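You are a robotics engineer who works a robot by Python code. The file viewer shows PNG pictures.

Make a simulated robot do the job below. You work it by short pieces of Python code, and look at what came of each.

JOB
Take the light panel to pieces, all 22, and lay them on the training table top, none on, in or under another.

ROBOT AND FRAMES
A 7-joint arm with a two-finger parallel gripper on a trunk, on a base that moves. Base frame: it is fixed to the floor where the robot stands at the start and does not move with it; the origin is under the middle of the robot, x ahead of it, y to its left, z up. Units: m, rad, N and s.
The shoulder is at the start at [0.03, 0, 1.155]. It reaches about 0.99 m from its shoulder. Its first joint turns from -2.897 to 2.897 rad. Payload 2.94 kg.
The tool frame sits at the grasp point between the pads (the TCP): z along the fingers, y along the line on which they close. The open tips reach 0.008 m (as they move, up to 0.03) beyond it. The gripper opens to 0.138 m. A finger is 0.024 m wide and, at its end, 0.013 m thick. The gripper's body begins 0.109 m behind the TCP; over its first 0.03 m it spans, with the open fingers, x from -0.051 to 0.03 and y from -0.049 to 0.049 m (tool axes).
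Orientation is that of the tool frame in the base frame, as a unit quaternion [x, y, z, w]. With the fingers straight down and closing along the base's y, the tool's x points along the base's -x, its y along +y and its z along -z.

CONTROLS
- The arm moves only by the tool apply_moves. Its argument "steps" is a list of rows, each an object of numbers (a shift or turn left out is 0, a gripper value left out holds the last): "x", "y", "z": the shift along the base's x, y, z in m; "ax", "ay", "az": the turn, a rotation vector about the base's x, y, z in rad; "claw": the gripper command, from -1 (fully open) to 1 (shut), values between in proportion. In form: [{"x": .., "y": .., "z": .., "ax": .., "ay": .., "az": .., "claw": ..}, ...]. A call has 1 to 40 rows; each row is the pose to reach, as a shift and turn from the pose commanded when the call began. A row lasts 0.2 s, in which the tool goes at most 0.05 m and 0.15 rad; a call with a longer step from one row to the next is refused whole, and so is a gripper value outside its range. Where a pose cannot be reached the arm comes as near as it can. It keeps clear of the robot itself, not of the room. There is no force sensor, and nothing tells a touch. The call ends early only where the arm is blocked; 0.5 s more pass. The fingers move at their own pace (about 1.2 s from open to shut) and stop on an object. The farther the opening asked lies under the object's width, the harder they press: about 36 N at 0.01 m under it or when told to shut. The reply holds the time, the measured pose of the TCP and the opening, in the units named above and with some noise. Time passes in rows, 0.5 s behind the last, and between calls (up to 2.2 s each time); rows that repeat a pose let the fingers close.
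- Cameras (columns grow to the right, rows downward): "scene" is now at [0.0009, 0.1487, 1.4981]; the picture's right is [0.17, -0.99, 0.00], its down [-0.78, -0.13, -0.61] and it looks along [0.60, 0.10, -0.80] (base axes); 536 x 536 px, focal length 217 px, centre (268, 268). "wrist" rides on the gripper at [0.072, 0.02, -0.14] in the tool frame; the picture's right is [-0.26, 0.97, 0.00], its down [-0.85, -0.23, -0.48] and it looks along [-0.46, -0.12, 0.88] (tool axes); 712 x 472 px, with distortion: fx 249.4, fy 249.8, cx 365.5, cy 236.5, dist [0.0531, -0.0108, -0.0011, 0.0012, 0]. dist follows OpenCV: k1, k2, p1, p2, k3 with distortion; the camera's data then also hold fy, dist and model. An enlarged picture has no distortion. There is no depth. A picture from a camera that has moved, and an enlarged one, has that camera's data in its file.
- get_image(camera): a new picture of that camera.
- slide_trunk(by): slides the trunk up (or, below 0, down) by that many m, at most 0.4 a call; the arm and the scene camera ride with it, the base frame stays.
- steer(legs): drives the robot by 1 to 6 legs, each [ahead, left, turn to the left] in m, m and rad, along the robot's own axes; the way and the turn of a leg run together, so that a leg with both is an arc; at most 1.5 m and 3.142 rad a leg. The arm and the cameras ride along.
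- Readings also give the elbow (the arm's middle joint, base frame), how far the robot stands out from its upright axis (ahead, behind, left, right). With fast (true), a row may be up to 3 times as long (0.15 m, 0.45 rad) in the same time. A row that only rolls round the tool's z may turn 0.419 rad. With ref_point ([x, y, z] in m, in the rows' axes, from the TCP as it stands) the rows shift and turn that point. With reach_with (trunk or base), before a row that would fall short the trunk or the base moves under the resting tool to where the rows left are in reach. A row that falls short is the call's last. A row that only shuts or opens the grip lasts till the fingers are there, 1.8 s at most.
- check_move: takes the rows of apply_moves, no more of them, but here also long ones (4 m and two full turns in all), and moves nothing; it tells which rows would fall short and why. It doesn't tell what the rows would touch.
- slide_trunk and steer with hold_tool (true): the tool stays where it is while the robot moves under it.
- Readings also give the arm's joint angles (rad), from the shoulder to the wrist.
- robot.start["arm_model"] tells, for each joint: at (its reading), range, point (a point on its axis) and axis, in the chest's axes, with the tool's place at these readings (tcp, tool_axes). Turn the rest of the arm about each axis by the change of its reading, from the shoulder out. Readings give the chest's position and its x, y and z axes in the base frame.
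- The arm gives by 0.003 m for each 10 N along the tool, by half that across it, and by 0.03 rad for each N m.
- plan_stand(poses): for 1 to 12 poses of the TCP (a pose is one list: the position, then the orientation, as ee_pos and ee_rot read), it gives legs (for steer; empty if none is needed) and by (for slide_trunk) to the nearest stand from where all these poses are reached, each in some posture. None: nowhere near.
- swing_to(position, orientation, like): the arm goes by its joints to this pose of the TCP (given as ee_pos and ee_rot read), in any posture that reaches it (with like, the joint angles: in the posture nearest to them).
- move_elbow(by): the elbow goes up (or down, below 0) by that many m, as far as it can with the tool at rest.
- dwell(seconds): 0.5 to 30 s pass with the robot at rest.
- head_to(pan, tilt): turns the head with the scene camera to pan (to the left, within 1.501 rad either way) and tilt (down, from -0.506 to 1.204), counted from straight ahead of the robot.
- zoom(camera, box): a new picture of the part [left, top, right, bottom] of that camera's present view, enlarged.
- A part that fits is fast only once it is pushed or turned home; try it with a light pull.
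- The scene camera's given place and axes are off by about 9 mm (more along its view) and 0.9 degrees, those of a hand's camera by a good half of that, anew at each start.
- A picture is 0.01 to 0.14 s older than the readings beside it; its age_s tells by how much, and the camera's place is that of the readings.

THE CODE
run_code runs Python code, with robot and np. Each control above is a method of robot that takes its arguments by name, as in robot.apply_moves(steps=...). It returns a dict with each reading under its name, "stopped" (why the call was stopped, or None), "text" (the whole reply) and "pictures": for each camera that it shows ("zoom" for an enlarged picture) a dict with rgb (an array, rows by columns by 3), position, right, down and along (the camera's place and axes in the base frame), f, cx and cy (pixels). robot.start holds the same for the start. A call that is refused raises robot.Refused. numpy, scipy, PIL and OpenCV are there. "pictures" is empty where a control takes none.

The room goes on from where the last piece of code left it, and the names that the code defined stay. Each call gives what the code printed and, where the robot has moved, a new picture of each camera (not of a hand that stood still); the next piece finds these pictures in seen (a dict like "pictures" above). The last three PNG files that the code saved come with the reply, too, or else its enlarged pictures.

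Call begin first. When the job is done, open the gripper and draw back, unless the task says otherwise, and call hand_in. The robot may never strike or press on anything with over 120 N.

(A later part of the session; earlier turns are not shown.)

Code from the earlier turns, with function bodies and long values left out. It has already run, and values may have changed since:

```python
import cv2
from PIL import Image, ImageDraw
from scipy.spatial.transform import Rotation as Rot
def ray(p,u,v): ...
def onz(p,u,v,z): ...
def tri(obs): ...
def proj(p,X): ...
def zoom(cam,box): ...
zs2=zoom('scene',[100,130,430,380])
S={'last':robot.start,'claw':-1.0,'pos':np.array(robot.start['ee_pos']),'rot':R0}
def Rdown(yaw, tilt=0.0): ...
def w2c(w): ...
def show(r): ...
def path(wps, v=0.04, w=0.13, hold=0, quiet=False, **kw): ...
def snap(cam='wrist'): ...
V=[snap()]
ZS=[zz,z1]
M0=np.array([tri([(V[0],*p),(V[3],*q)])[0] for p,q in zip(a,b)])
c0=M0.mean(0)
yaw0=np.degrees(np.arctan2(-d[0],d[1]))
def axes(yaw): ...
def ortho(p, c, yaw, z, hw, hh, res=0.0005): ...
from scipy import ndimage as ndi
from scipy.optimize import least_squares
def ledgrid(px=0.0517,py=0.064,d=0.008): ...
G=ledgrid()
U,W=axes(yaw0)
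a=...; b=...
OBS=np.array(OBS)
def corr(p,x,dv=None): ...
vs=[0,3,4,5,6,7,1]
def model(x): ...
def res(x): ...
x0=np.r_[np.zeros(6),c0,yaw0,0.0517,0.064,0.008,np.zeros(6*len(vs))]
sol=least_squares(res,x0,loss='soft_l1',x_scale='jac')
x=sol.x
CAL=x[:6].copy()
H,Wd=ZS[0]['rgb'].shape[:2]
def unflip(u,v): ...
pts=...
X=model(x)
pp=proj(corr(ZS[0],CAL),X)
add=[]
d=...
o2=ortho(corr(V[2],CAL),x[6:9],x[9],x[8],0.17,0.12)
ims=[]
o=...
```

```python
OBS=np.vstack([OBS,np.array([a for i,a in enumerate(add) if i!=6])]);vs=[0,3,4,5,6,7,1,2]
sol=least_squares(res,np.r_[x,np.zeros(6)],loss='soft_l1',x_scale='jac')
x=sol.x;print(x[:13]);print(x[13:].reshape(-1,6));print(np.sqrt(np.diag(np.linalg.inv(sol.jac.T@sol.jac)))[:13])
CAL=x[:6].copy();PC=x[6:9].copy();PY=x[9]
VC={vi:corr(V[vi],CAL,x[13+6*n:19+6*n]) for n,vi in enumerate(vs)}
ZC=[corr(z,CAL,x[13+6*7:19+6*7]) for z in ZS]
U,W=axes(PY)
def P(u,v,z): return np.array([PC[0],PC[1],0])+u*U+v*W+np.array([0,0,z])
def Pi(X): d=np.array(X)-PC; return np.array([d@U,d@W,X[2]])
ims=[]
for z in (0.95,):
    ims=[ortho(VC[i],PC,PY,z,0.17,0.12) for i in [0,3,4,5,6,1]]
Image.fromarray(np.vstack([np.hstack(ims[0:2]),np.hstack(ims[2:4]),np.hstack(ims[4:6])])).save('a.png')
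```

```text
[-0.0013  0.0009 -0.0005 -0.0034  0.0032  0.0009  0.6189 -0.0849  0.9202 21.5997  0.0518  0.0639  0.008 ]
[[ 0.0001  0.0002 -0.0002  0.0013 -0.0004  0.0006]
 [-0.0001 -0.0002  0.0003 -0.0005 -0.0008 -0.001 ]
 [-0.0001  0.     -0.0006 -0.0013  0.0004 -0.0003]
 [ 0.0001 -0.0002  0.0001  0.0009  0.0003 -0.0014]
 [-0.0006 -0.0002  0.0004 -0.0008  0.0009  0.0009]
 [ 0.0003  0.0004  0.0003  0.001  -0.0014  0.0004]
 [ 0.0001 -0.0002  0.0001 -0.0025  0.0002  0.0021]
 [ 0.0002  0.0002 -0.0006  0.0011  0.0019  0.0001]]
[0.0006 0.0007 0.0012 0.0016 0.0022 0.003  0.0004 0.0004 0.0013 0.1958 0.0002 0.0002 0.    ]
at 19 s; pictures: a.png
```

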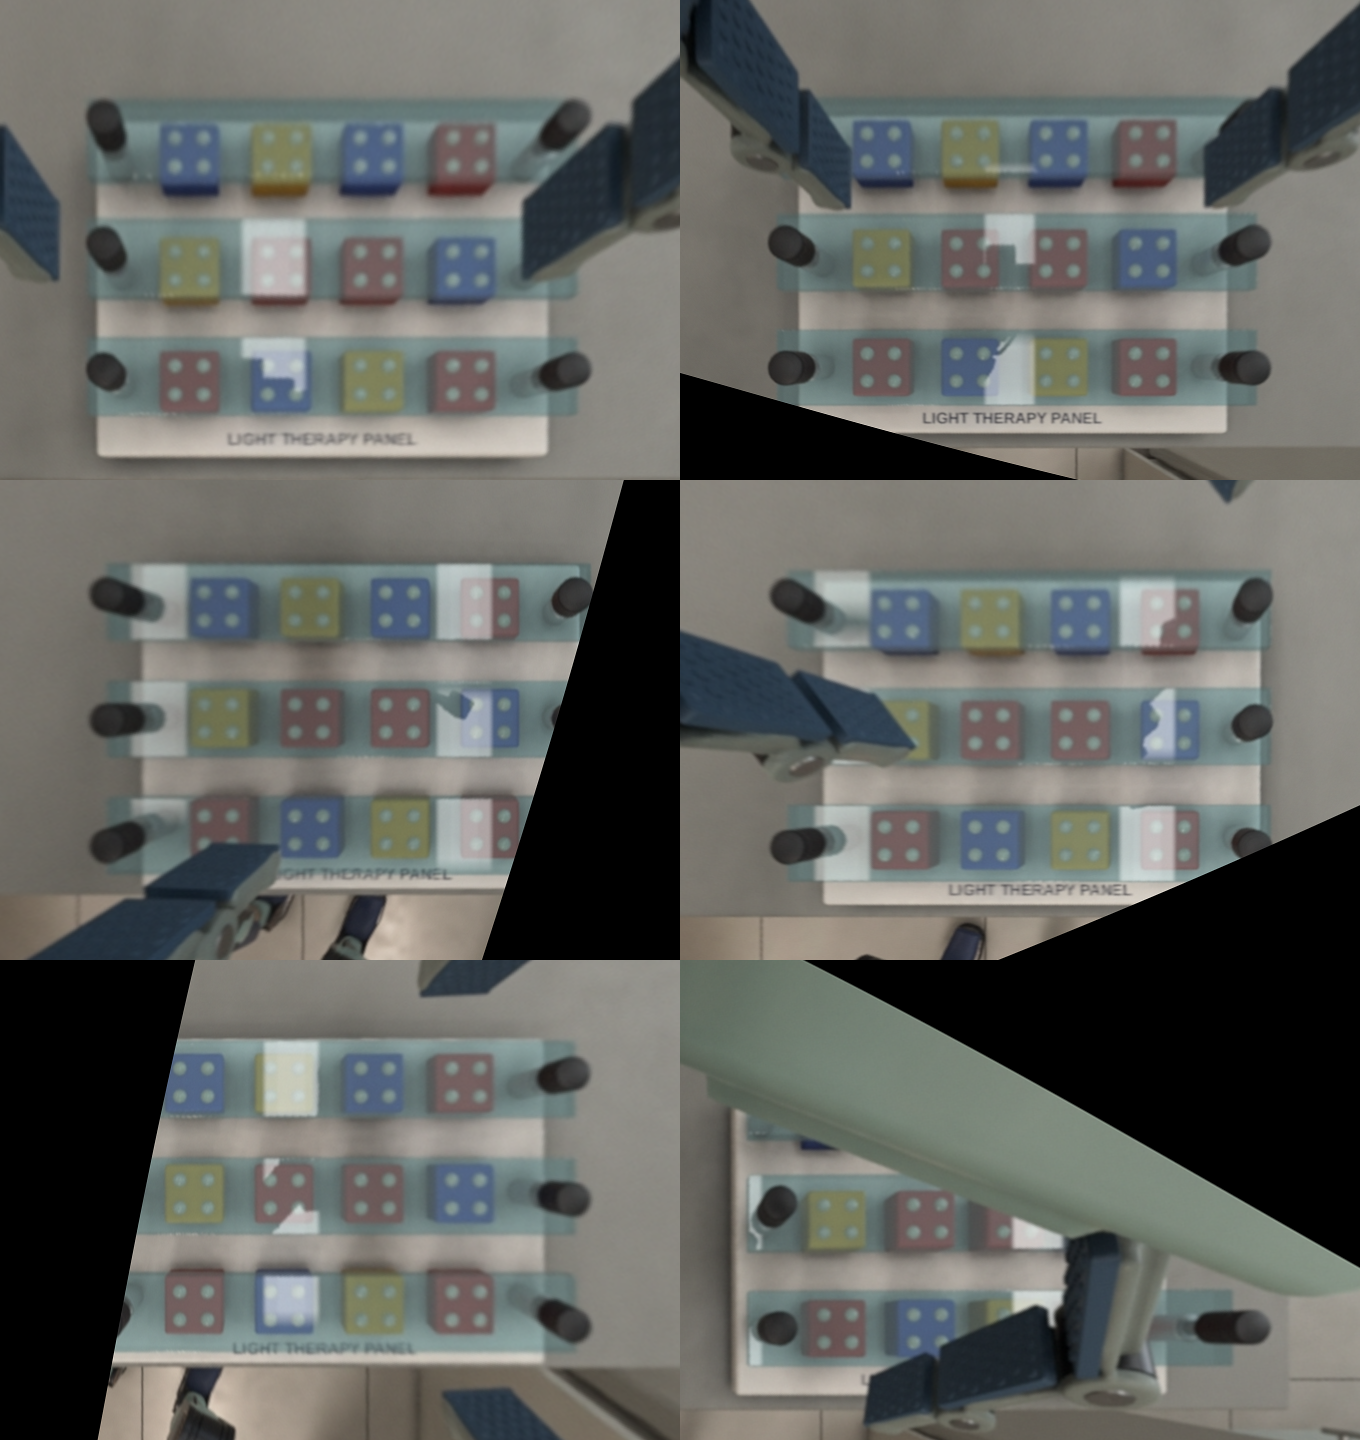

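```python
def oo(vi,col,row,z=0.95):
    X=P(0.12-row*0.0005,0.17-col*0.0005,z);return (VC[vi],*proj(VC[vi],X)[0])
def T(n,obs):
    X,e=tri(obs);print(n,Pi(X),e)
T('baseFL top',[oo(0,97,457),oo(3,799-680,433),oo(5,823-680,905-480),oo(1,734-680,1395-960),(ZC[1],147,150)])
T('baseFR top',[oo(0,548,457),oo(3,1227-680,433),oo(6,544,1363-960),oo(1,1167-680,1395-960)])
T('cap1L',[oo(0,105,368),oo(3,787-680,368),oo(4,106,848-480),oo(5,787-680,848-480),oo(1,778-680,1328-960),(ZC[0],*unflip(771,180))])
T('cap2L',[oo(0,103,243),oo(3,785-680,241),oo(4,106,720-480),oo(1,780-680,1202-960),(ZC[0],*unflip(316,76))])
T('strip1 FL top',[oo(0,89,415),oo(3,778-680,405),oo(5,788-680,881-480),oo(1,748-680,1364-960),(ZC[0],*unflip(897,430))])
T('strip1 BL top',[oo(0,89,338),oo(3,778-680,330),oo(5,788-680,805-480),oo(1,748-680,1291-960),(ZC[0],*unflip(560,332))])
def zon(p,uv,X):
    o,d=ray(p,*uv);t=((np.array(X)-o)[:2]@d[:2])/(d[:2]@d[:2]);Y=o+t*d;return Pi(Y)
print('strip bottom',zon(ZC[0],unflip(903,490),P(-0.086,0.135,0)),zon(ZC[0],unflip(567,383),P(-0.042,0.135,0)))
print('base bottom',zon(ZC[1],(150,104),P(-0.11,0.14,0)),zon(ZC[1],(592,283),P(0.09,0.14,0)))
```

```text
baseFL top [-0.1059  0.1346  0.9016] [0.0007, 0.0005, 0.0003, 0.001, 0.0008]
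baseFR top [-0.1058 -0.1342  0.9032] [0.0009, 0.0005, 0.0005, 0.0008]
cap1L [-0.0641  0.1185  0.9479] [0.0007, 0.0008, 0.0006, 0.0003, 0.0018, 0.0009]
cap2L [-0.0002  0.1188  0.948 ] [0.0004, 0.0004, 0.0002, 0.0006, 0.0006]
strip1 FL top [-0.0845  0.1314  0.9313] [0.0009, 0.0003, 0.0, 0.0013, 0.0007]
strip1 BL top [-0.0434  0.1315  0.9311] [0.0006, 0.0002, 0.0002, 0.0009, 0.0005]
strip bottom [-0.0867  0.1346  0.9279] [-0.0444  0.1329  0.926 ]
base bottom [-0.1076  0.141   0.8925] [0.0882 0.1366 0.8844]
at 19 s; pictures: none, as the robot has not moved
```

```python
def poly(im,p,pts,col,s=1):
    q=proj(p,np.array(pts));q=(q+0.5)*s-0.5
    cv2.polylines(im,[np.round(q*8).astype(np.int32)],True,col,1,cv2.LINE_AA,3)
def circ(c,r): return [np.array(c)+r*np.array([np.cos(t),np.sin(t),0]) for t in np.linspace(0,6.283,40)]
def rect(u0,u1,v0,v1,z): return [P(u0,v0,z),P(u0,v1,z),P(u1,v1,z),P(u1,v0,z)]
outs=[]
for zc in ZC:
    s=2;im=cv2.resize(zc['rgb'],None,fx=s,fy=s,interpolation=cv2.INTER_CUBIC)
    for i in(-1,0,1):
        for z,r in[(0.947,0.0092),(0.932,0.0092),(0.925,0.008),(0.902,0.008)]:
            poly(im,zc,circ(P(i*0.064,0.1185,z),r),(255,0,0),s)
        for z in(0.925,0.931): poly(im,zc,rect(i*0.064-0.021,i*0.064+0.021,-0.1315,0.1315,z),(0,255,0),s)
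        for z in(0.902,0.919): poly(im,zc,rect(i*0.064-0.017,i*0.064+0.017,0.0777-0.017,0.0777+0.017,z),(255,255,0),s)
    for z in(0.902,0.886): poly(im,zc,rect(-0.106,0.09,-0.135,0.135,z),(0,0,255),s)
    outs.append(im[::-1,::-1])
Image.fromarray(outs[0]).save('a.png');Image.fromarray(outs[1]).save('b.png')
```

```text
at 19 s; pictures: a.png, b.png
```

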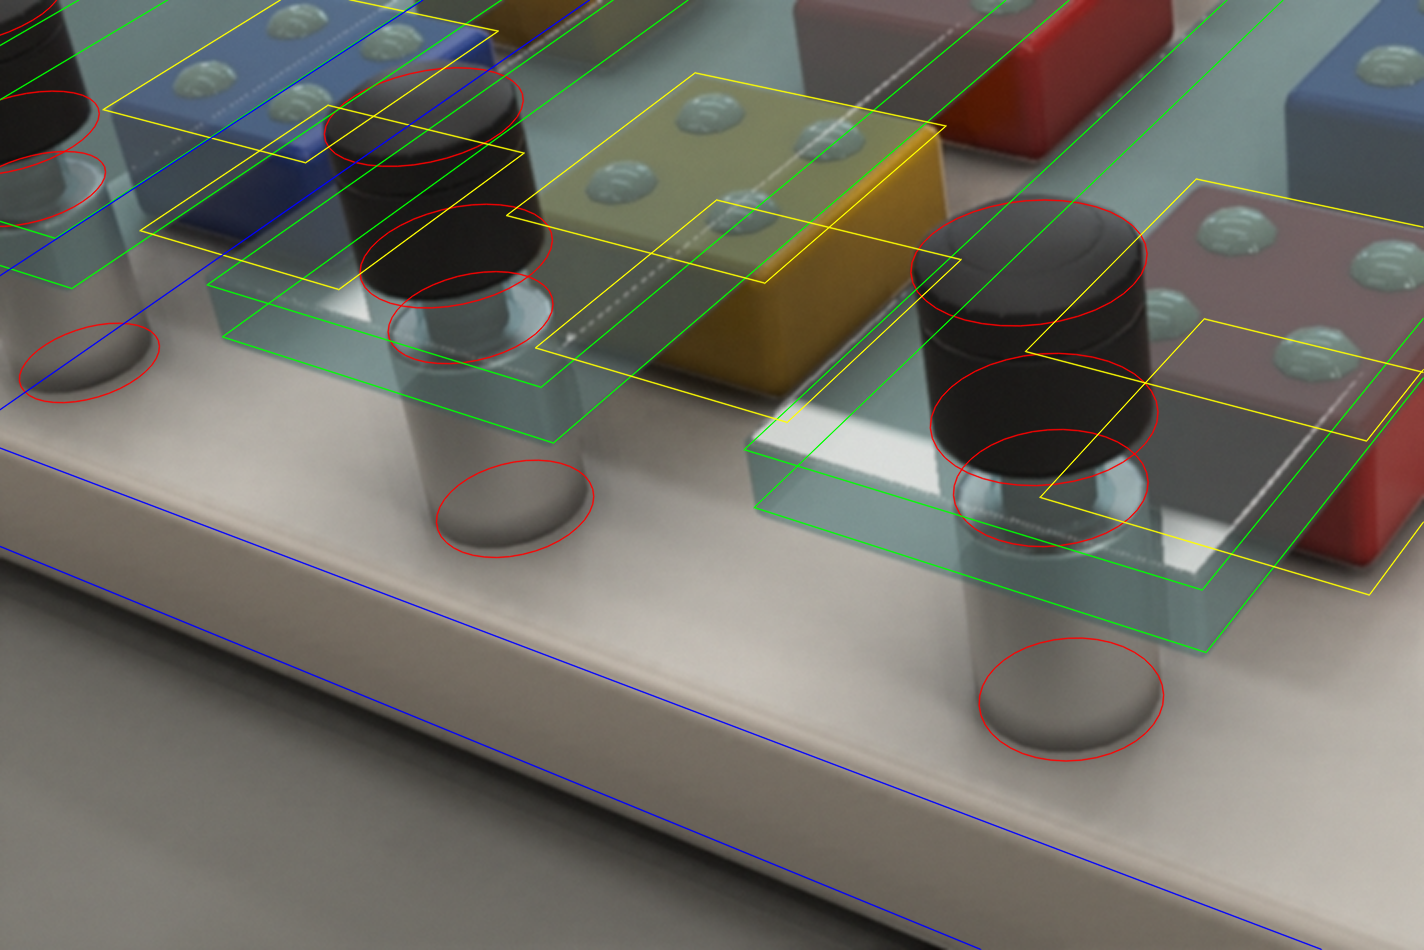

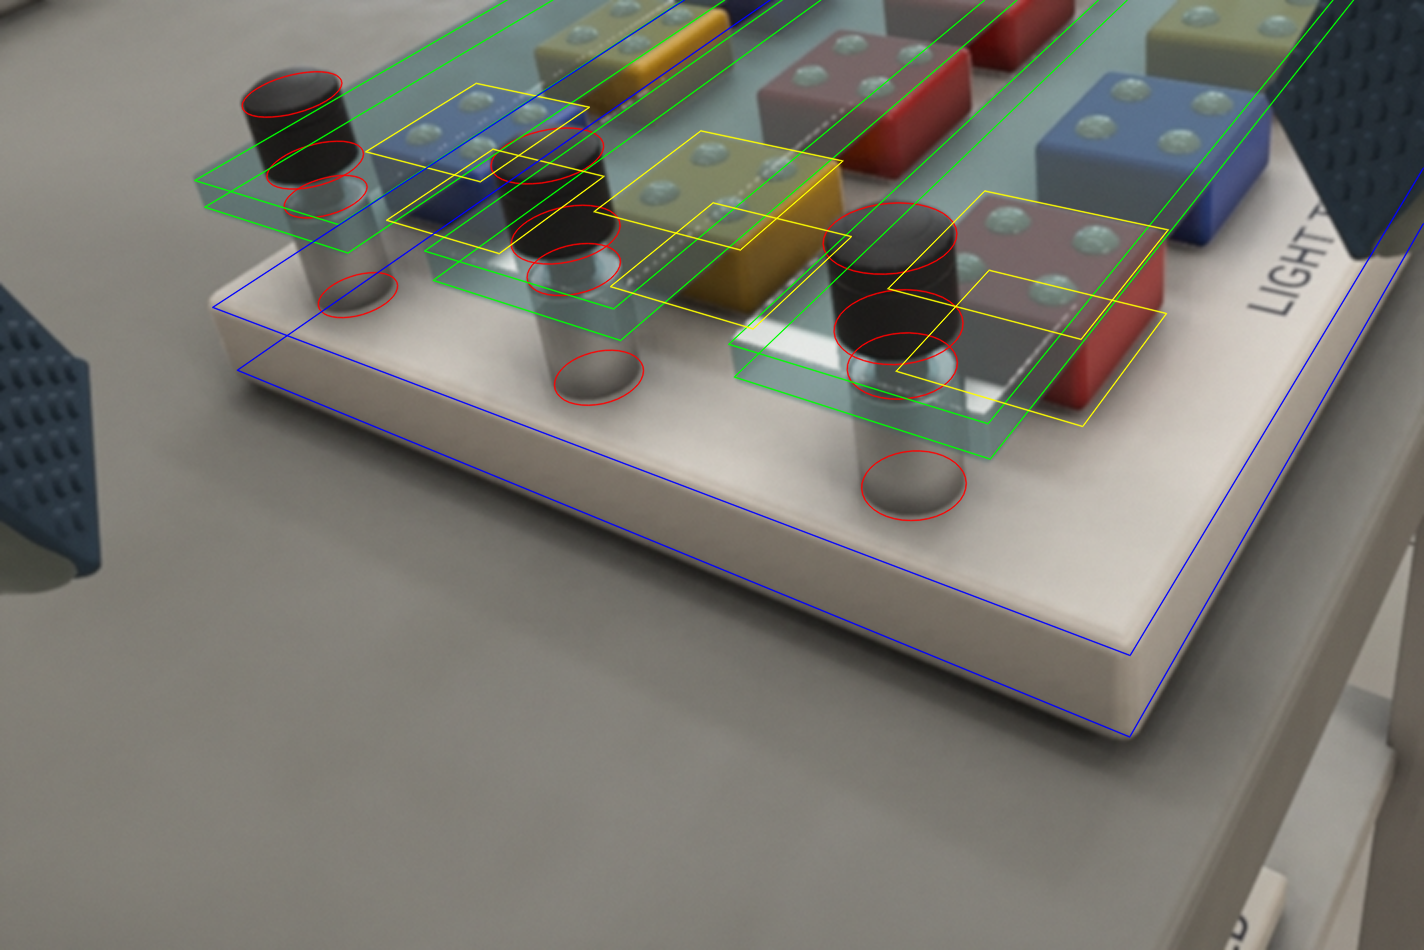

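```python
X,e=tri([(VC[0],128,167),(VC[3],49,106),(VC[6],312,325),(VC[7],151,247),(VC[1],77,383)]);print('table corner',X,Pi(X),e)
w0=corr(robot.start['pictures']['wrist'],CAL);s0=robot.start['pictures']['scene']
print('cab floor corner',onz(w0,286,143,0),onz(VC[0],241,77,0),onz(VC[1],246,94,0),onz(VC[2],176,68,0))
print('cab top corner',tri([(w0,175,208),(seen['scene'],495,297)]))
for n,uv in [('FL',(18,383)),('FR',(525,280)),('BL',(68,160)),('BR',(395,130)),('standFL',(58,212)),('standFR',(166,197)),('orFL',(180,193)),('orFR',(281,180)),('boxFL',(301,177)),('boxFR',(393,166))]:
    print(n,Pi(onz(zs2,*uv,0.885)))
print('box',Pi(onz(VC[7],474,340,0.885)),Pi(onz(VC[7],650,206,0.885)),Pi(onz(VC[4],0,135,0.885)))
print('robot',Pi([0,0,0]))
def rows_to(poses):
    out=[]
    for pp,rr in poses:
        d=np.array(pp)-S['pos'];a=(rr*S['rot'].inv()).as_rotvec()
        out.append(dict(x=float(d[0]),y=float(d[1]),z=float(d[2]),ax=float(a[0]),ay=float(a[1]),az=float(a[2])))
    return out
print(robot.check_move(steps=rows_to([(P(0.064,-0.1185,1.0),Rdown(PY)),(P(0.064,-0.1185,0.94),Rdown(PY))]))['text'])
```

```text
table corner [ 0.5986 -0.3569  0.8816] [-0.119  -0.2455  0.8816] [0.0022, 0.0029, 0.0015, 0.0015, 0.0006]
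cab floor corner [ 0.4838 -0.5962  0.    ] [ 0.4735 -0.5768  0.    ] [-0.2019 -0.4764  0.    ] [ 0.4671 -0.5791  0.    ]
cab top corner (array([ 0.4864, -0.5538,  0.8624]), [0.0099, 0.0099])
FL [-0.1465  0.8463  0.885 ]
FR [-0.1244 -0.208   0.885 ]
BL [0.578  0.8546 0.885 ]
BR [ 0.5352 -0.1886  0.885 ]
standFL [0.3332 0.8475 0.885 ]
standFR [0.3372 0.5683 0.885 ]
orFL [0.3468 0.53   0.885 ]
orFR [0.3466 0.244  0.885 ]
boxFL [0.3485 0.1843 0.885 ]
boxFR [ 0.3443 -0.098   0.885 ]
box [ 0.3624 -0.1402  0.885 ] [0.3631 0.1397 0.885 ] [ 0.3599 -0.1222  0.885 ]
robot [-0.5442  0.3067  0.    ]
would fall short: row 1, 2 (row 1: the arm is stretched; short by 0.014 m and 0.087 rad; the last pose is in reach with the trunk moved by 0.05 m; with reach_with the robot looks for a place from which the rows are in reach)
at 19 s; pictures: scene, wrist
```

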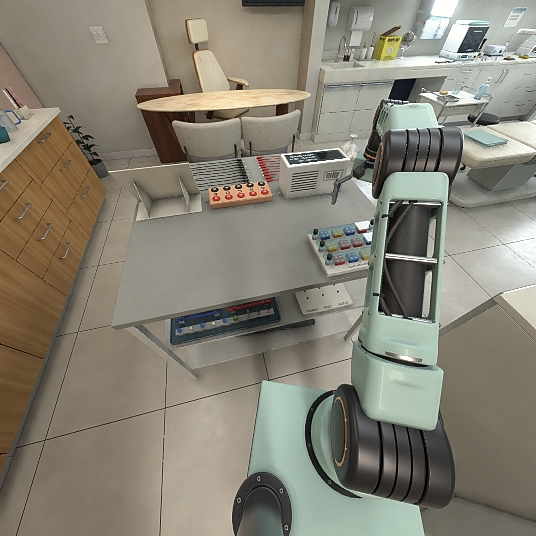

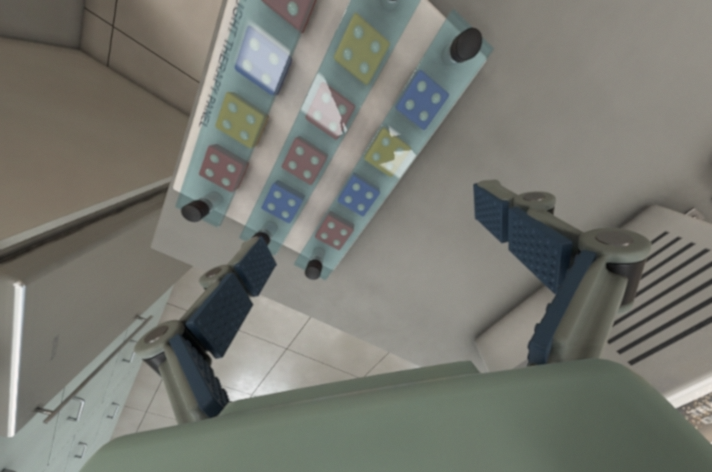

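```python
r=path([([0.52,-0.2,1.1],Rdown(0),None)])
r=robot.steer(legs=[[0,0,0.379],[0.07,-0.06,0]]);print(r['text'])
def sync(n=2):
    ps=[];qs=[]
    for i in range(n):
        r=robot.dwell(seconds=0.5);ps.append(r['ee_pos']);qs.append(r['ee_rot'])
    S['pos']=np.mean(ps,0);S['rot']=Rot.from_quat(qs).mean();S['last']=r
    return np.array(ps)
print(sync(4))
r=robot.head_to(pan=-0.15,tilt=0.95)
```

```text
t 20.7 pos [0.5209, -0.1987, 1.1008] rot [ 0.3 -0.1 -0.1] w 0.1378 stop None q [0.237, 0.466, -0.213, 1.473, 0.108, 1.215, -0.466]
time_s: 23.3
ee_pos: [0.6438, -0.0244, 1.099]
ee_rot: [-0.186, 0.983, 0.002, -0.002]
gripper_width: 0.1378
joint angles: [0.236, 0.468, -0.213, 1.47, 0.105, 1.218, -0.461]
elbow: [0.305, 0.0023, 1.4583]
trunk travel left (down, up): [-0.376, 0.078]
robot x, y, heading: [0.0867, -0.0346, 0.379]
stands out: [0.572, 0.283, 0.283, 0.293]
chest position: [0.0851, -0.0292, 1.1554]
chest axes: [[0.93, 0.3676, -0.0001], [-0.3676, 0.93, 0.0002], [0.0002, -0.0001, 1.0]]
head pan, tilt: [0.168, 0.922]
[[ 0.644  -0.0244  1.0992]
 [ 0.6441 -0.0244  1.0992]
 [ 0.6441 -0.0244  1.0992]
 [ 0.6441 -0.0244  1.0992]]
at 27 s; pictures: scene, wrist
```

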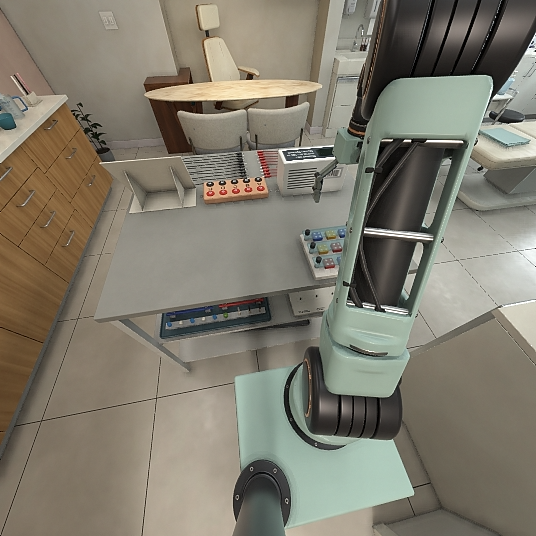

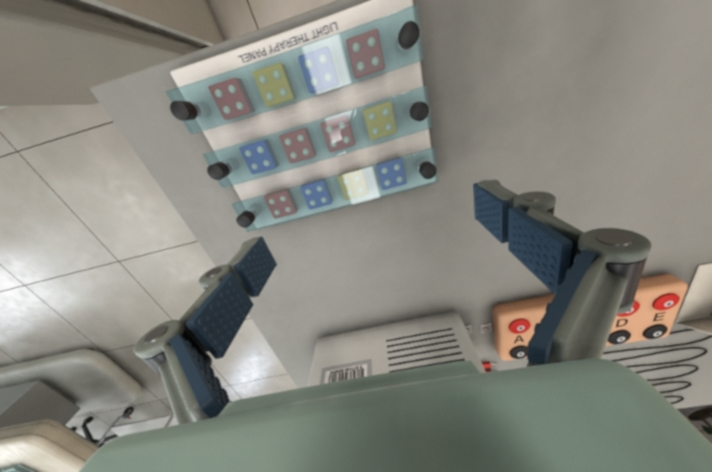

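```python
def csnap(): return corr(snap(),CAL)
def czoom(box): return corr(zoom('wrist',box),CAL)
r=path([(P(0.0,0.0,1.06),Rdown(PY),None)],hold=2)
p=csnap();o=ortho(p,PC,PY,PC[2],0.17,0.12).copy()
for g in ledgrid(0.0518,0.0639,0.008): cv2.circle(o,(int(round((0.17-g[1])/0.0005)),int(round((0.12-g[0])/0.0005))),2,(255,0,0),-1)
Image.fromarray(o).save('a.png')
r=path([(P(0.05,0.3,1.06),None,None)])
F={}
for wd in [0.07,0.05,0.034,0.018,0.0]:
    r=path([(None,None,w2c(wd))],hold=3,quiet=True)
    z=czoom([290,140,470,260]);z['ee_pos']=np.array(r['ee_pos']);z['ee_rot']=Rot.from_quat(r['ee_rot']);z['w']=r['gripper_width'];F[wd]=z
    print(wd,w2c(wd),r['gripper_width'])
Image.fromarray(np.vstack([np.hstack([F[0.07]['rgb'],F[0.05]['rgb']]),np.hstack([F[0.034]['rgb'],F[0.018]['rgb']]),np.hstack([F[0.0]['rgb']]*2)])).save('b.png')
```

```text
t 27.6 pos [0.6175, -0.0857, 1.0624] rot [ 0.1 -0.  21.3] w 0.1378 stop None q [0.33, 0.442, -0.234, 1.625, 0.112, 1.087, -0.592]
t 29.6 pos [0.5587, 0.2135, 1.0592] rot [-0.5  0.1 21.4] w 0.1378 stop None q [-0.18, 0.424, -0.093, 1.649, 0.037, 1.073, 0.082]
0.07 -0.01449275362318847 0.0697
0.05 0.2753623188405797 0.05
0.034 0.5072463768115942 0.0335
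0.018 0.7391304347826088 0.0176
0.0 1.0 0.0001
at 36 s; pictures: scene, wrist, a.png, b.png
```

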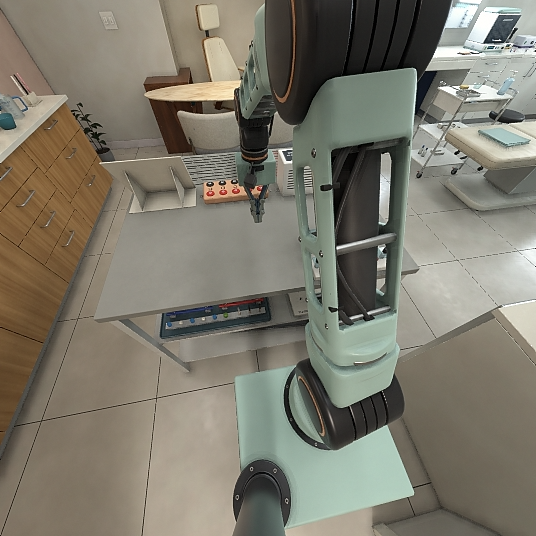

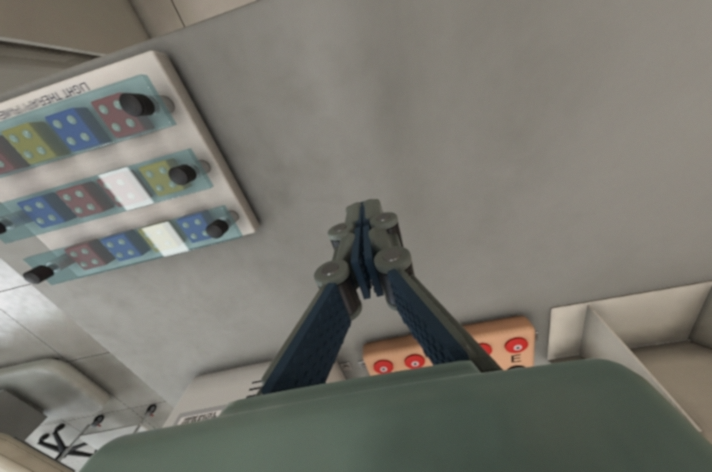

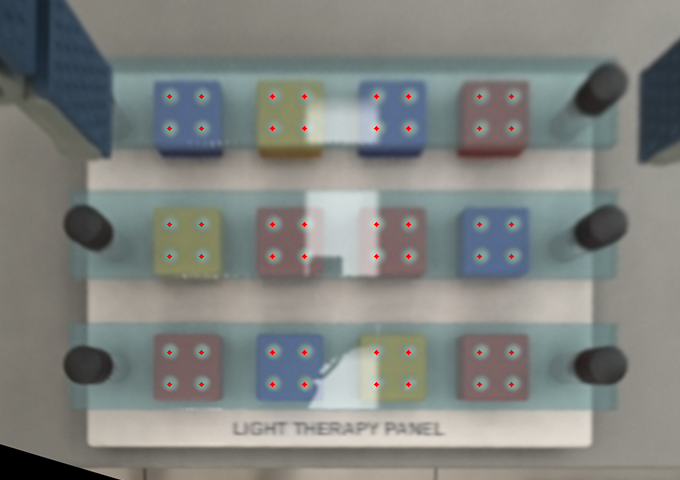

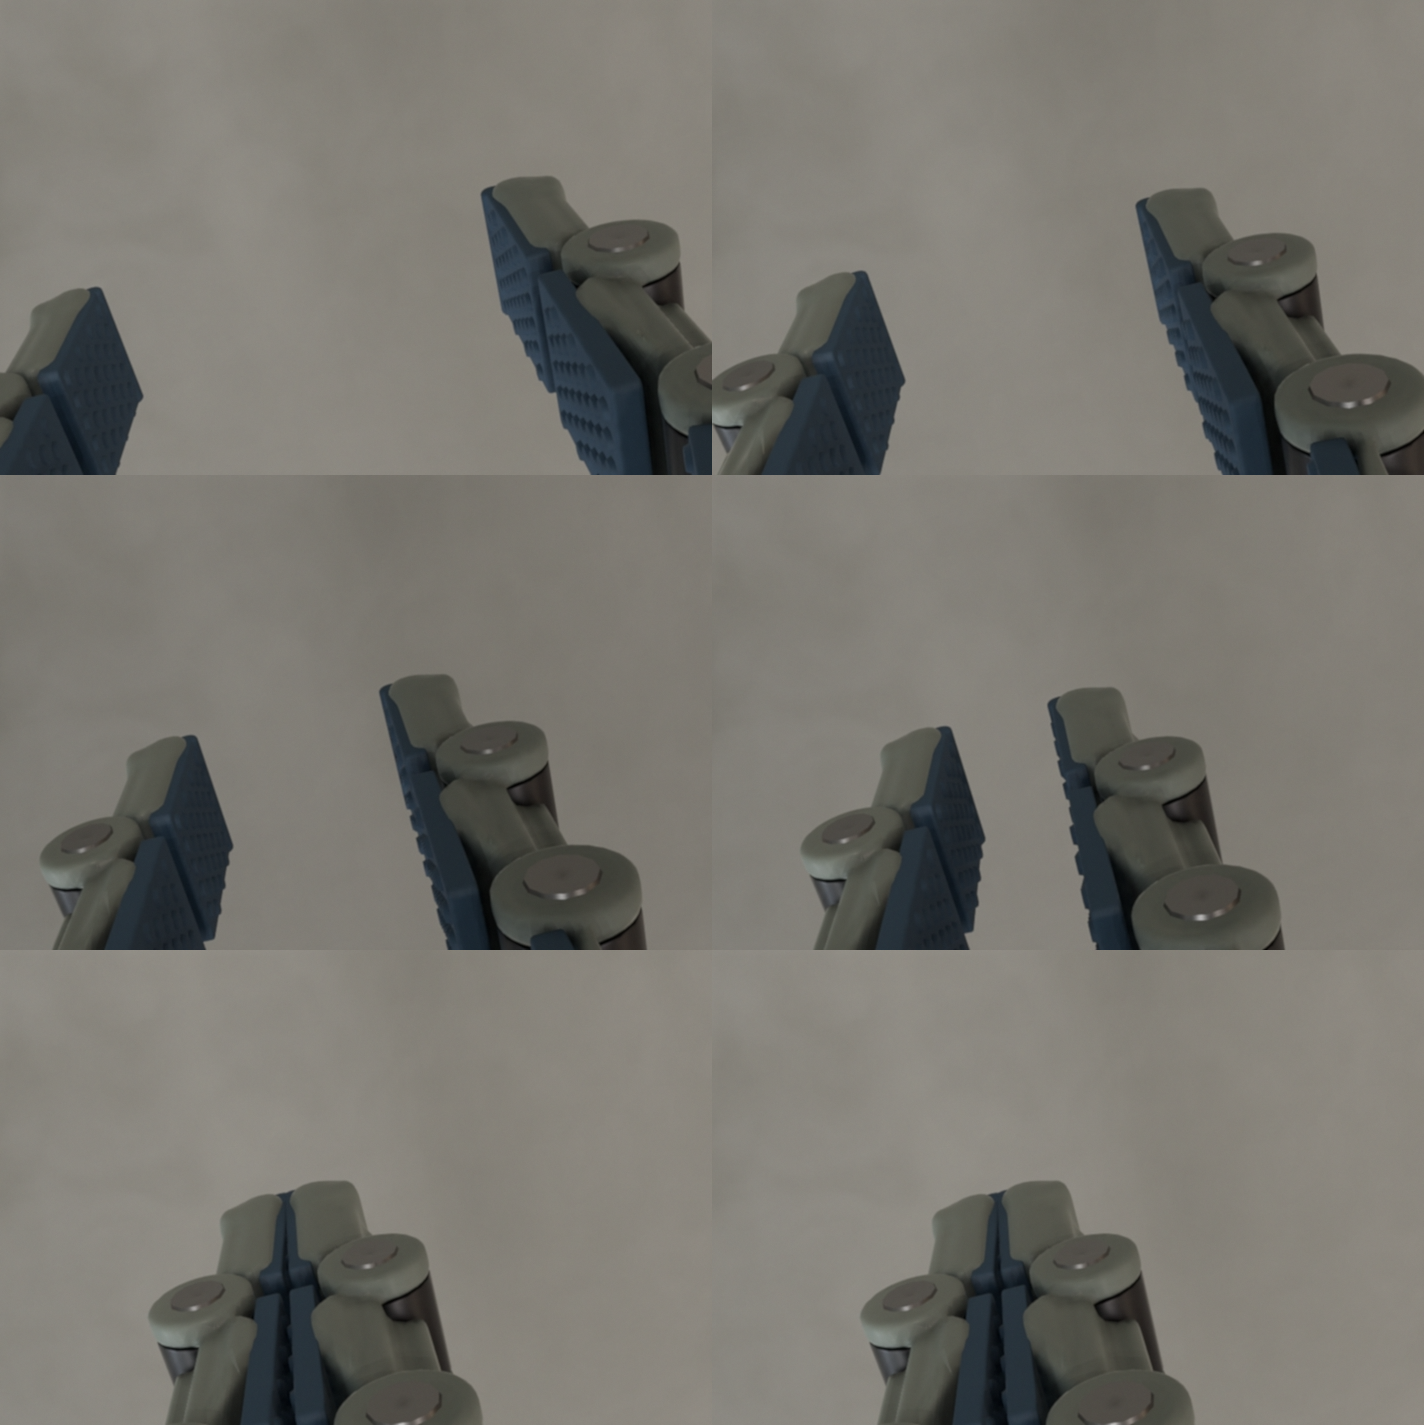

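```python
def tool_ray(p,u,v):
    o,d=ray(p,u,v);Ri=p['ee_rot'].inv();return Ri.apply(o-p['ee_pos']),Ri.apply(d)
def atx(p,uv,xx):
    o,d=tool_ray(p,*uv);return o+d*(xx-o[0])/d[0]
D={0.07:[(101,288),(143,397),(482,189)],0.05:[(154,271),(193,381),(424,201)],0.034:[(196,261),(233,372),(380,213)],0.018:[(238,252),(273,364),(336,225)]}
for k,(a,b,c) in D.items():
    print(k,atx(F[k],a,0.012),atx(F[k],b,-0.012),atx(F[k],c,0.012))
print(atx(F[0.0],(286,242),0.012))
print(atx(VC[3],(262,237),0.012),atx(VC[3],(276,265),-0.012),atx(VC[3],(474,184),0.012),atx(VC[3],(475,218),-0.012))
```

```text
0.07 [ 0.012  -0.0343  0.0282] [-0.012  -0.0346  0.0286] [0.012  0.0367 0.0291]
0.05 [ 0.012  -0.0241  0.0299] [-0.012  -0.0244  0.0302] [0.012  0.0266 0.0304]
0.034 [ 0.012  -0.016   0.0295] [-0.012  -0.0162  0.03  ] [0.012  0.0185 0.03  ]
0.018 [ 0.012  -0.0079  0.0284] [-0.012  -0.0081  0.0291] [0.012  0.0104 0.0294]
[0.012  0.0011 0.0275]
[ 0.012  -0.0696  0.0096] [-0.012  -0.0708  0.0103] [0.012  0.0703 0.0082] [-0.012   0.0703  0.0101]
at 36 s; pictures: none, as the robot has not moved
```

```python
def fine(n=2,tol=0.0004,rtol=0.003):
    # null the error between the measured and the intended pose (free air only)
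    for i in range(n):
        r=S['last'];e=S['pos']-np.array(r['ee_pos']);er=(S['rot']*Rot.from_quat(r['ee_rot']).inv()).as_rotvec()
        if np.linalg.norm(e)<tol and np.linalg.norm(er)<rtol: break
        assert np.linalg.norm(e)<0.012,e
        row=dict(x=float(e[0]),y=float(e[1]),z=float(e[2]),ax=float(er[0]),ay=float(er[1]),az=float(er[2]),claw=float(S['claw']))
        S['last']=robot.apply_moves(steps=[row,row])
def st(tag=''):
    r=S['last'];print(tag,'t',r['time_s'],'P',Pi(r['ee_pos']),'err mm',np.round((Pi(r['ee_pos'])-Pi(S['pos']))*1000,1),'rerr',np.round(np.degrees((Rot.from_quat(r['ee_rot'])*S['rot'].inv()).as_rotvec()),2),'w',r['gripper_width'],r['stopped'] or '')
def go(wps,**k):
    k.setdefault('quiet',True);r=path(wps,**k)
    if r['stopped']: raise RuntimeError(r['text'])
    return r
RP=Rdown(PY)
go([(P(-0.064,0.1185,1.02),RP,w2c(0.04)),(P(-0.064,0.1185,0.99),RP,None,0.02)],hold=2);st();fine();st()
z=czoom([290,140,470,260]);im=z['rgb'].copy()
poly(im,z,circ(P(-0.064,0.1185,0.947),0.009),(255,0,0))
Image.fromarray(im).save('a.png')
```

```text
t 38.5 P [-0.065   0.1182  0.9903] err mm [-1.  -0.3  0.3] rerr [ 0.02 -0.11 -0.17] w 0.0402 
 t 39.4 P [-0.0634  0.1184  0.9905] err mm [ 0.6 -0.1  0.5] rerr [-0.09 -0.13  0.41] w 0.0402
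at 39 s; pictures: scene, wrist, a.png
```

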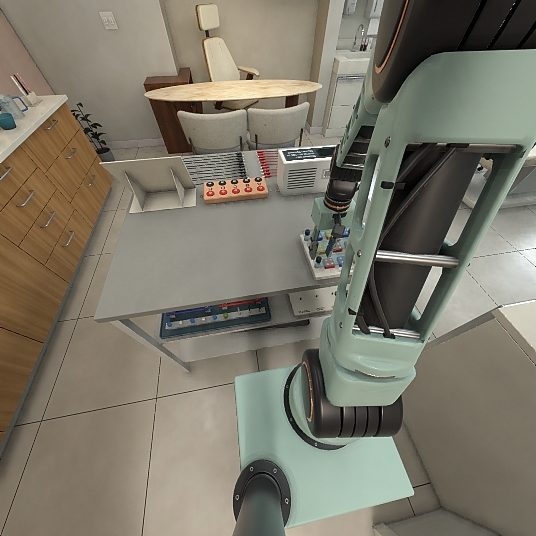

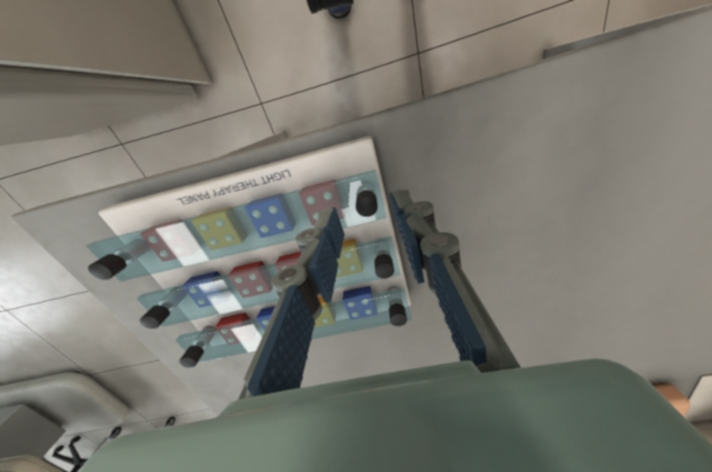

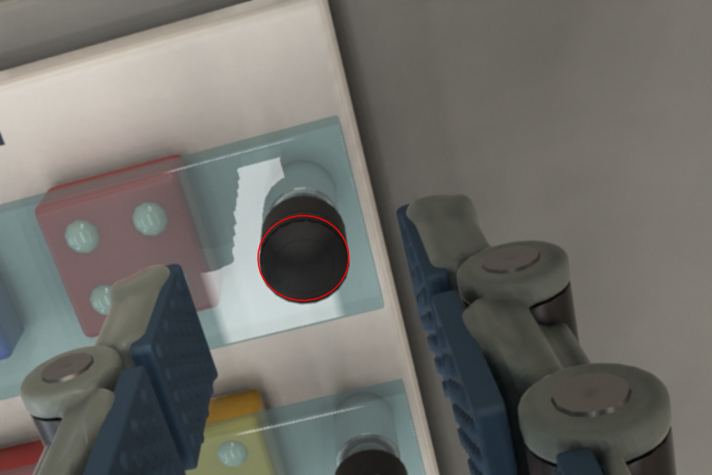

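```python
go([(P(-0.064,0.1182,0.9640),None,None,0.01)],hold=2);st('down')
go([(None,None,w2c(0.024))],hold=1);go([(None,None,w2c(0.013))],hold=2);st('grip')
A=[czoom([290,140,470,260])];B=[zoom('scene',[295,225,345,275])]
go([(S['pos']+[0,0,0.003],None,None,0.001)],hold=2);st('pull')
A.append(czoom([290,140,470,260]));B.append(zoom('scene',[295,225,345,275]))
Image.fromarray(np.hstack([a['rgb'] for a in A])).save('a.png');Image.fromarray(np.hstack([a['rgb'] for a in B])).save('b.png')
```

```text
down t 40.6 P [-0.0624  0.1188  0.9629] err mm [ 1.6  0.6 -1.1] rerr [ 0.02 -0.11  0.3 ] w 0.0402 
grip t 42.5 P [-0.0623  0.1187  0.9628] err mm [ 1.7  0.5 -1.2] rerr [ 0.02 -0.11  0.19] w 0.0179 
pull t 43.6 P [-0.0633  0.119   0.9673] err mm [0.7 0.8 0.3] rerr [ 0.02 -0.11  0.41] w 0.0179
at 44 s; pictures: scene, wrist, a.png, b.png
```

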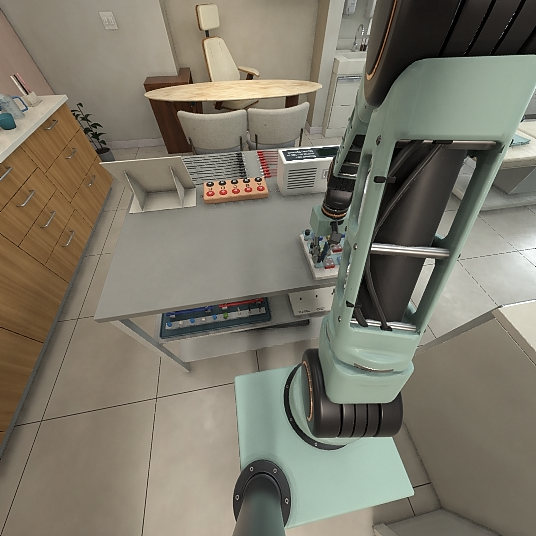

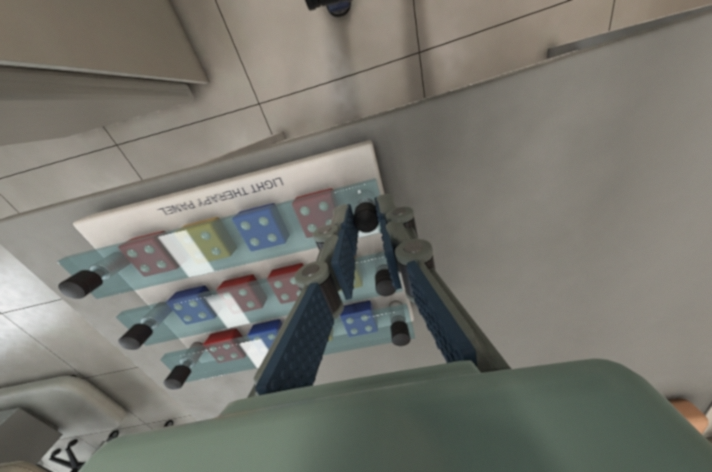

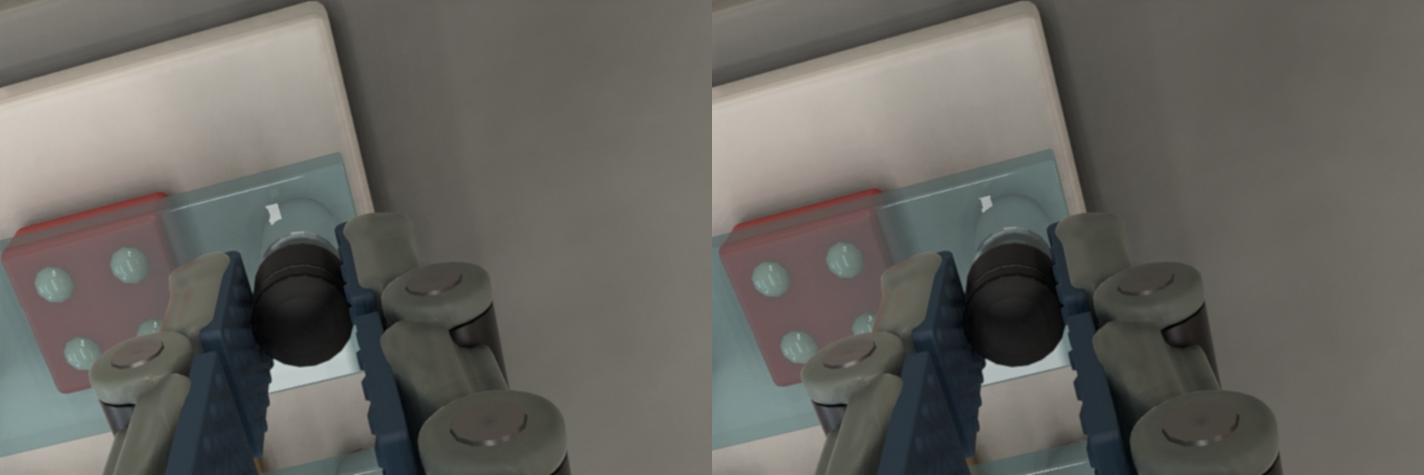

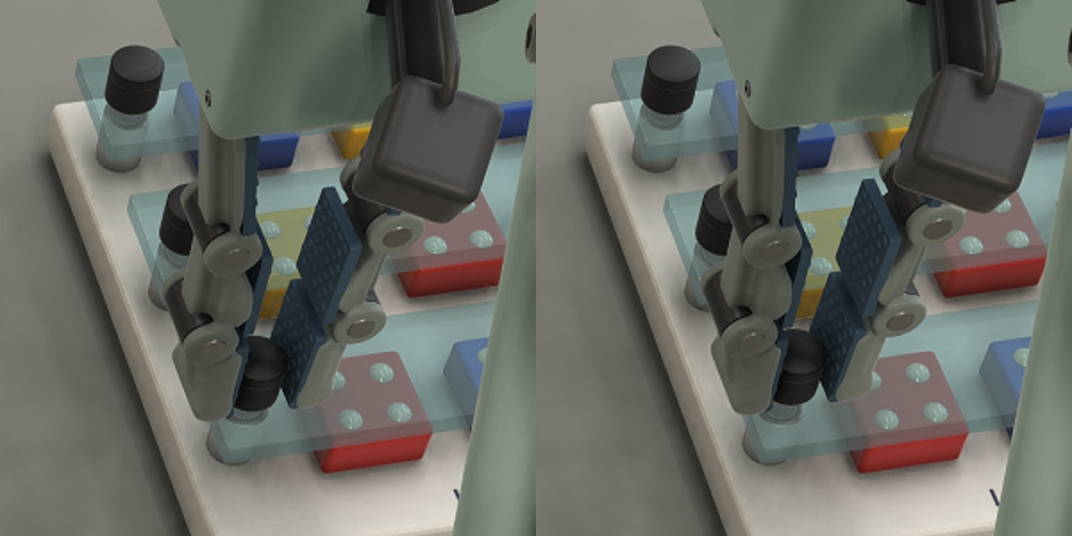

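```python
A=[];B=[]
for dz in (0.008,0.022):
    go([(S['pos']+[0,0,dz],None,None,0.003)],hold=1);st('pull')
    A.append(czoom([290,140,470,260]));B.append(zoom('scene',[295,225,345,275]))
Image.fromarray(np.hstack([a['rgb'] for a in A])).save('a.png');Image.fromarray(np.hstack([a['rgb'] for a in B])).save('b.png')
```

```text
pull t 44.5 P [-0.0628  0.1184  0.975 ] err mm [1.2 0.2 0. ] rerr [-0.09 -0.13  0.3 ] w 0.0179 
pull t 46.5 P [-0.063   0.1173  0.9988] err mm [ 1.  -0.9  1.8] rerr [ 0.16 -0.2   0.41] w 0.0179
at 46 s; pictures: scene, wrist, a.png, b.png
```

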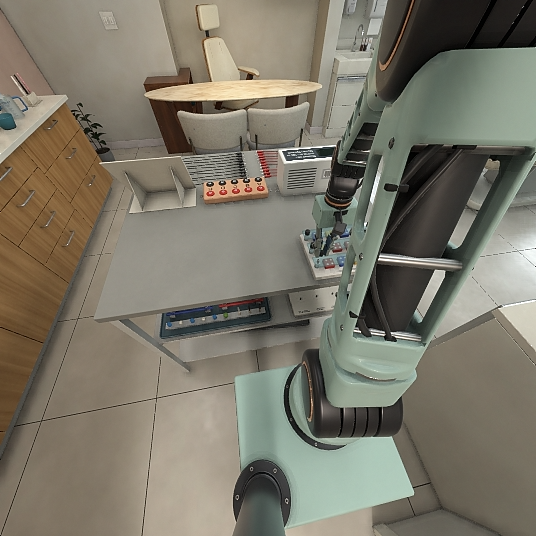

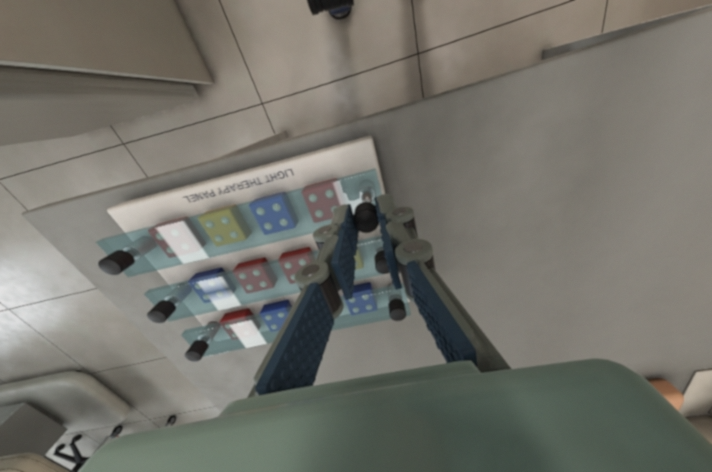

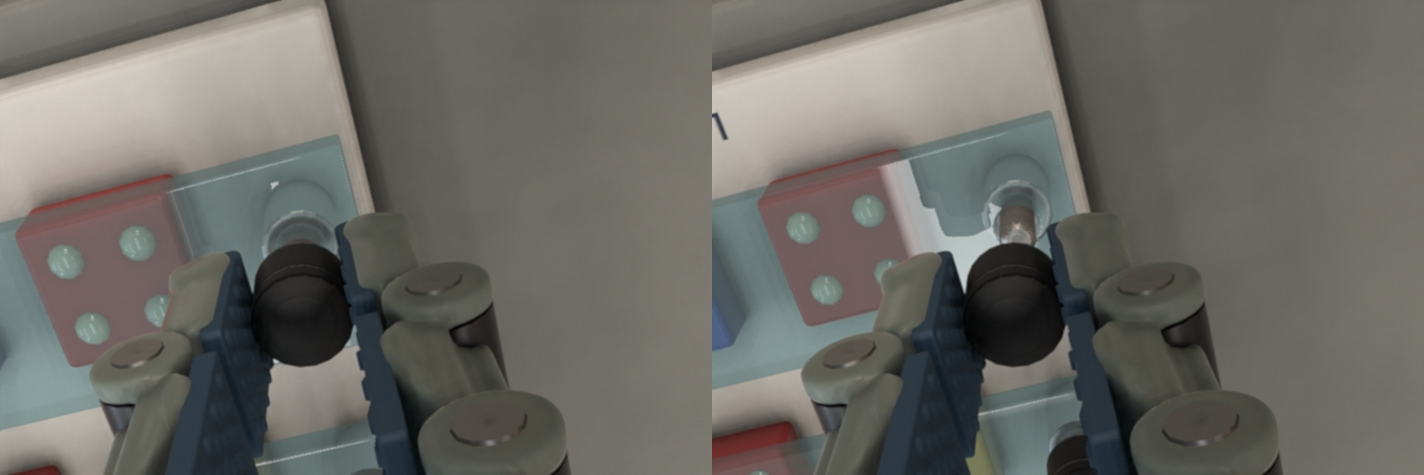

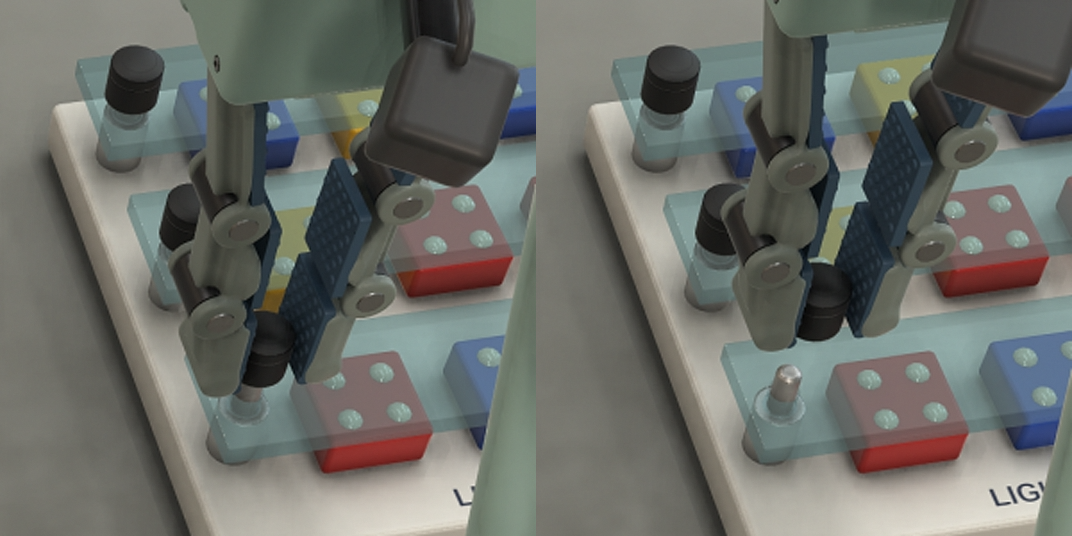

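```python
go([(P(-0.064,0.1185,1.02),None,None),(P(0.06,0.51,1.02),None,None),(P(0.06,0.51,0.94),None,None,0.03),(P(0.06,0.51,0.922),None,None,0.006)],hold=2);st()
def sbox(X,h=25):
    s=robot.get_image(camera='scene')['pictures']['scene'];u,v=proj(s,np.array(X)-[0,0,0.03])[0];return [u-h,v-h,u+h,v+h]
bx=sbox(P(0.06,0.51,0.91),22)
A=[];B=[]
for z in (0.919,0.917,0.915):
    go([(P(0.06,0.51,z),None,None,0.002)],hold=1);st(z)
    A.append(czoom([320,170,420,260])['rgb']);B.append(zoom('scene',bx)['rgb'])
Image.fromarray(np.hstack(A)).save('a.png');Image.fromarray(np.hstack(B)).save('b.png')
```

```text
t 50.5 P [0.0622 0.5107 0.9222] err mm [2.2 0.7 0.2] rerr [-0.18  0.32  0.41] w 0.0179 
0.919 t 51.4 P [0.0615 0.5093 0.9194] err mm [ 1.5 -0.7  0.4] rerr [-0.18  0.32  0.41] w 0.0179 
0.917 t 51.8 P [0.0608 0.5092 0.9189] err mm [ 0.8 -0.8  1.9] rerr [-0.18  0.32  0.41] w 0.0179 
0.915 t 52.3 P [0.0612 0.5111 0.9162] err mm [1.2 1.1 1.2] rerr [-0.18  0.32  0.41] w 0.0179
at 52 s; pictures: scene, wrist, b.png
```

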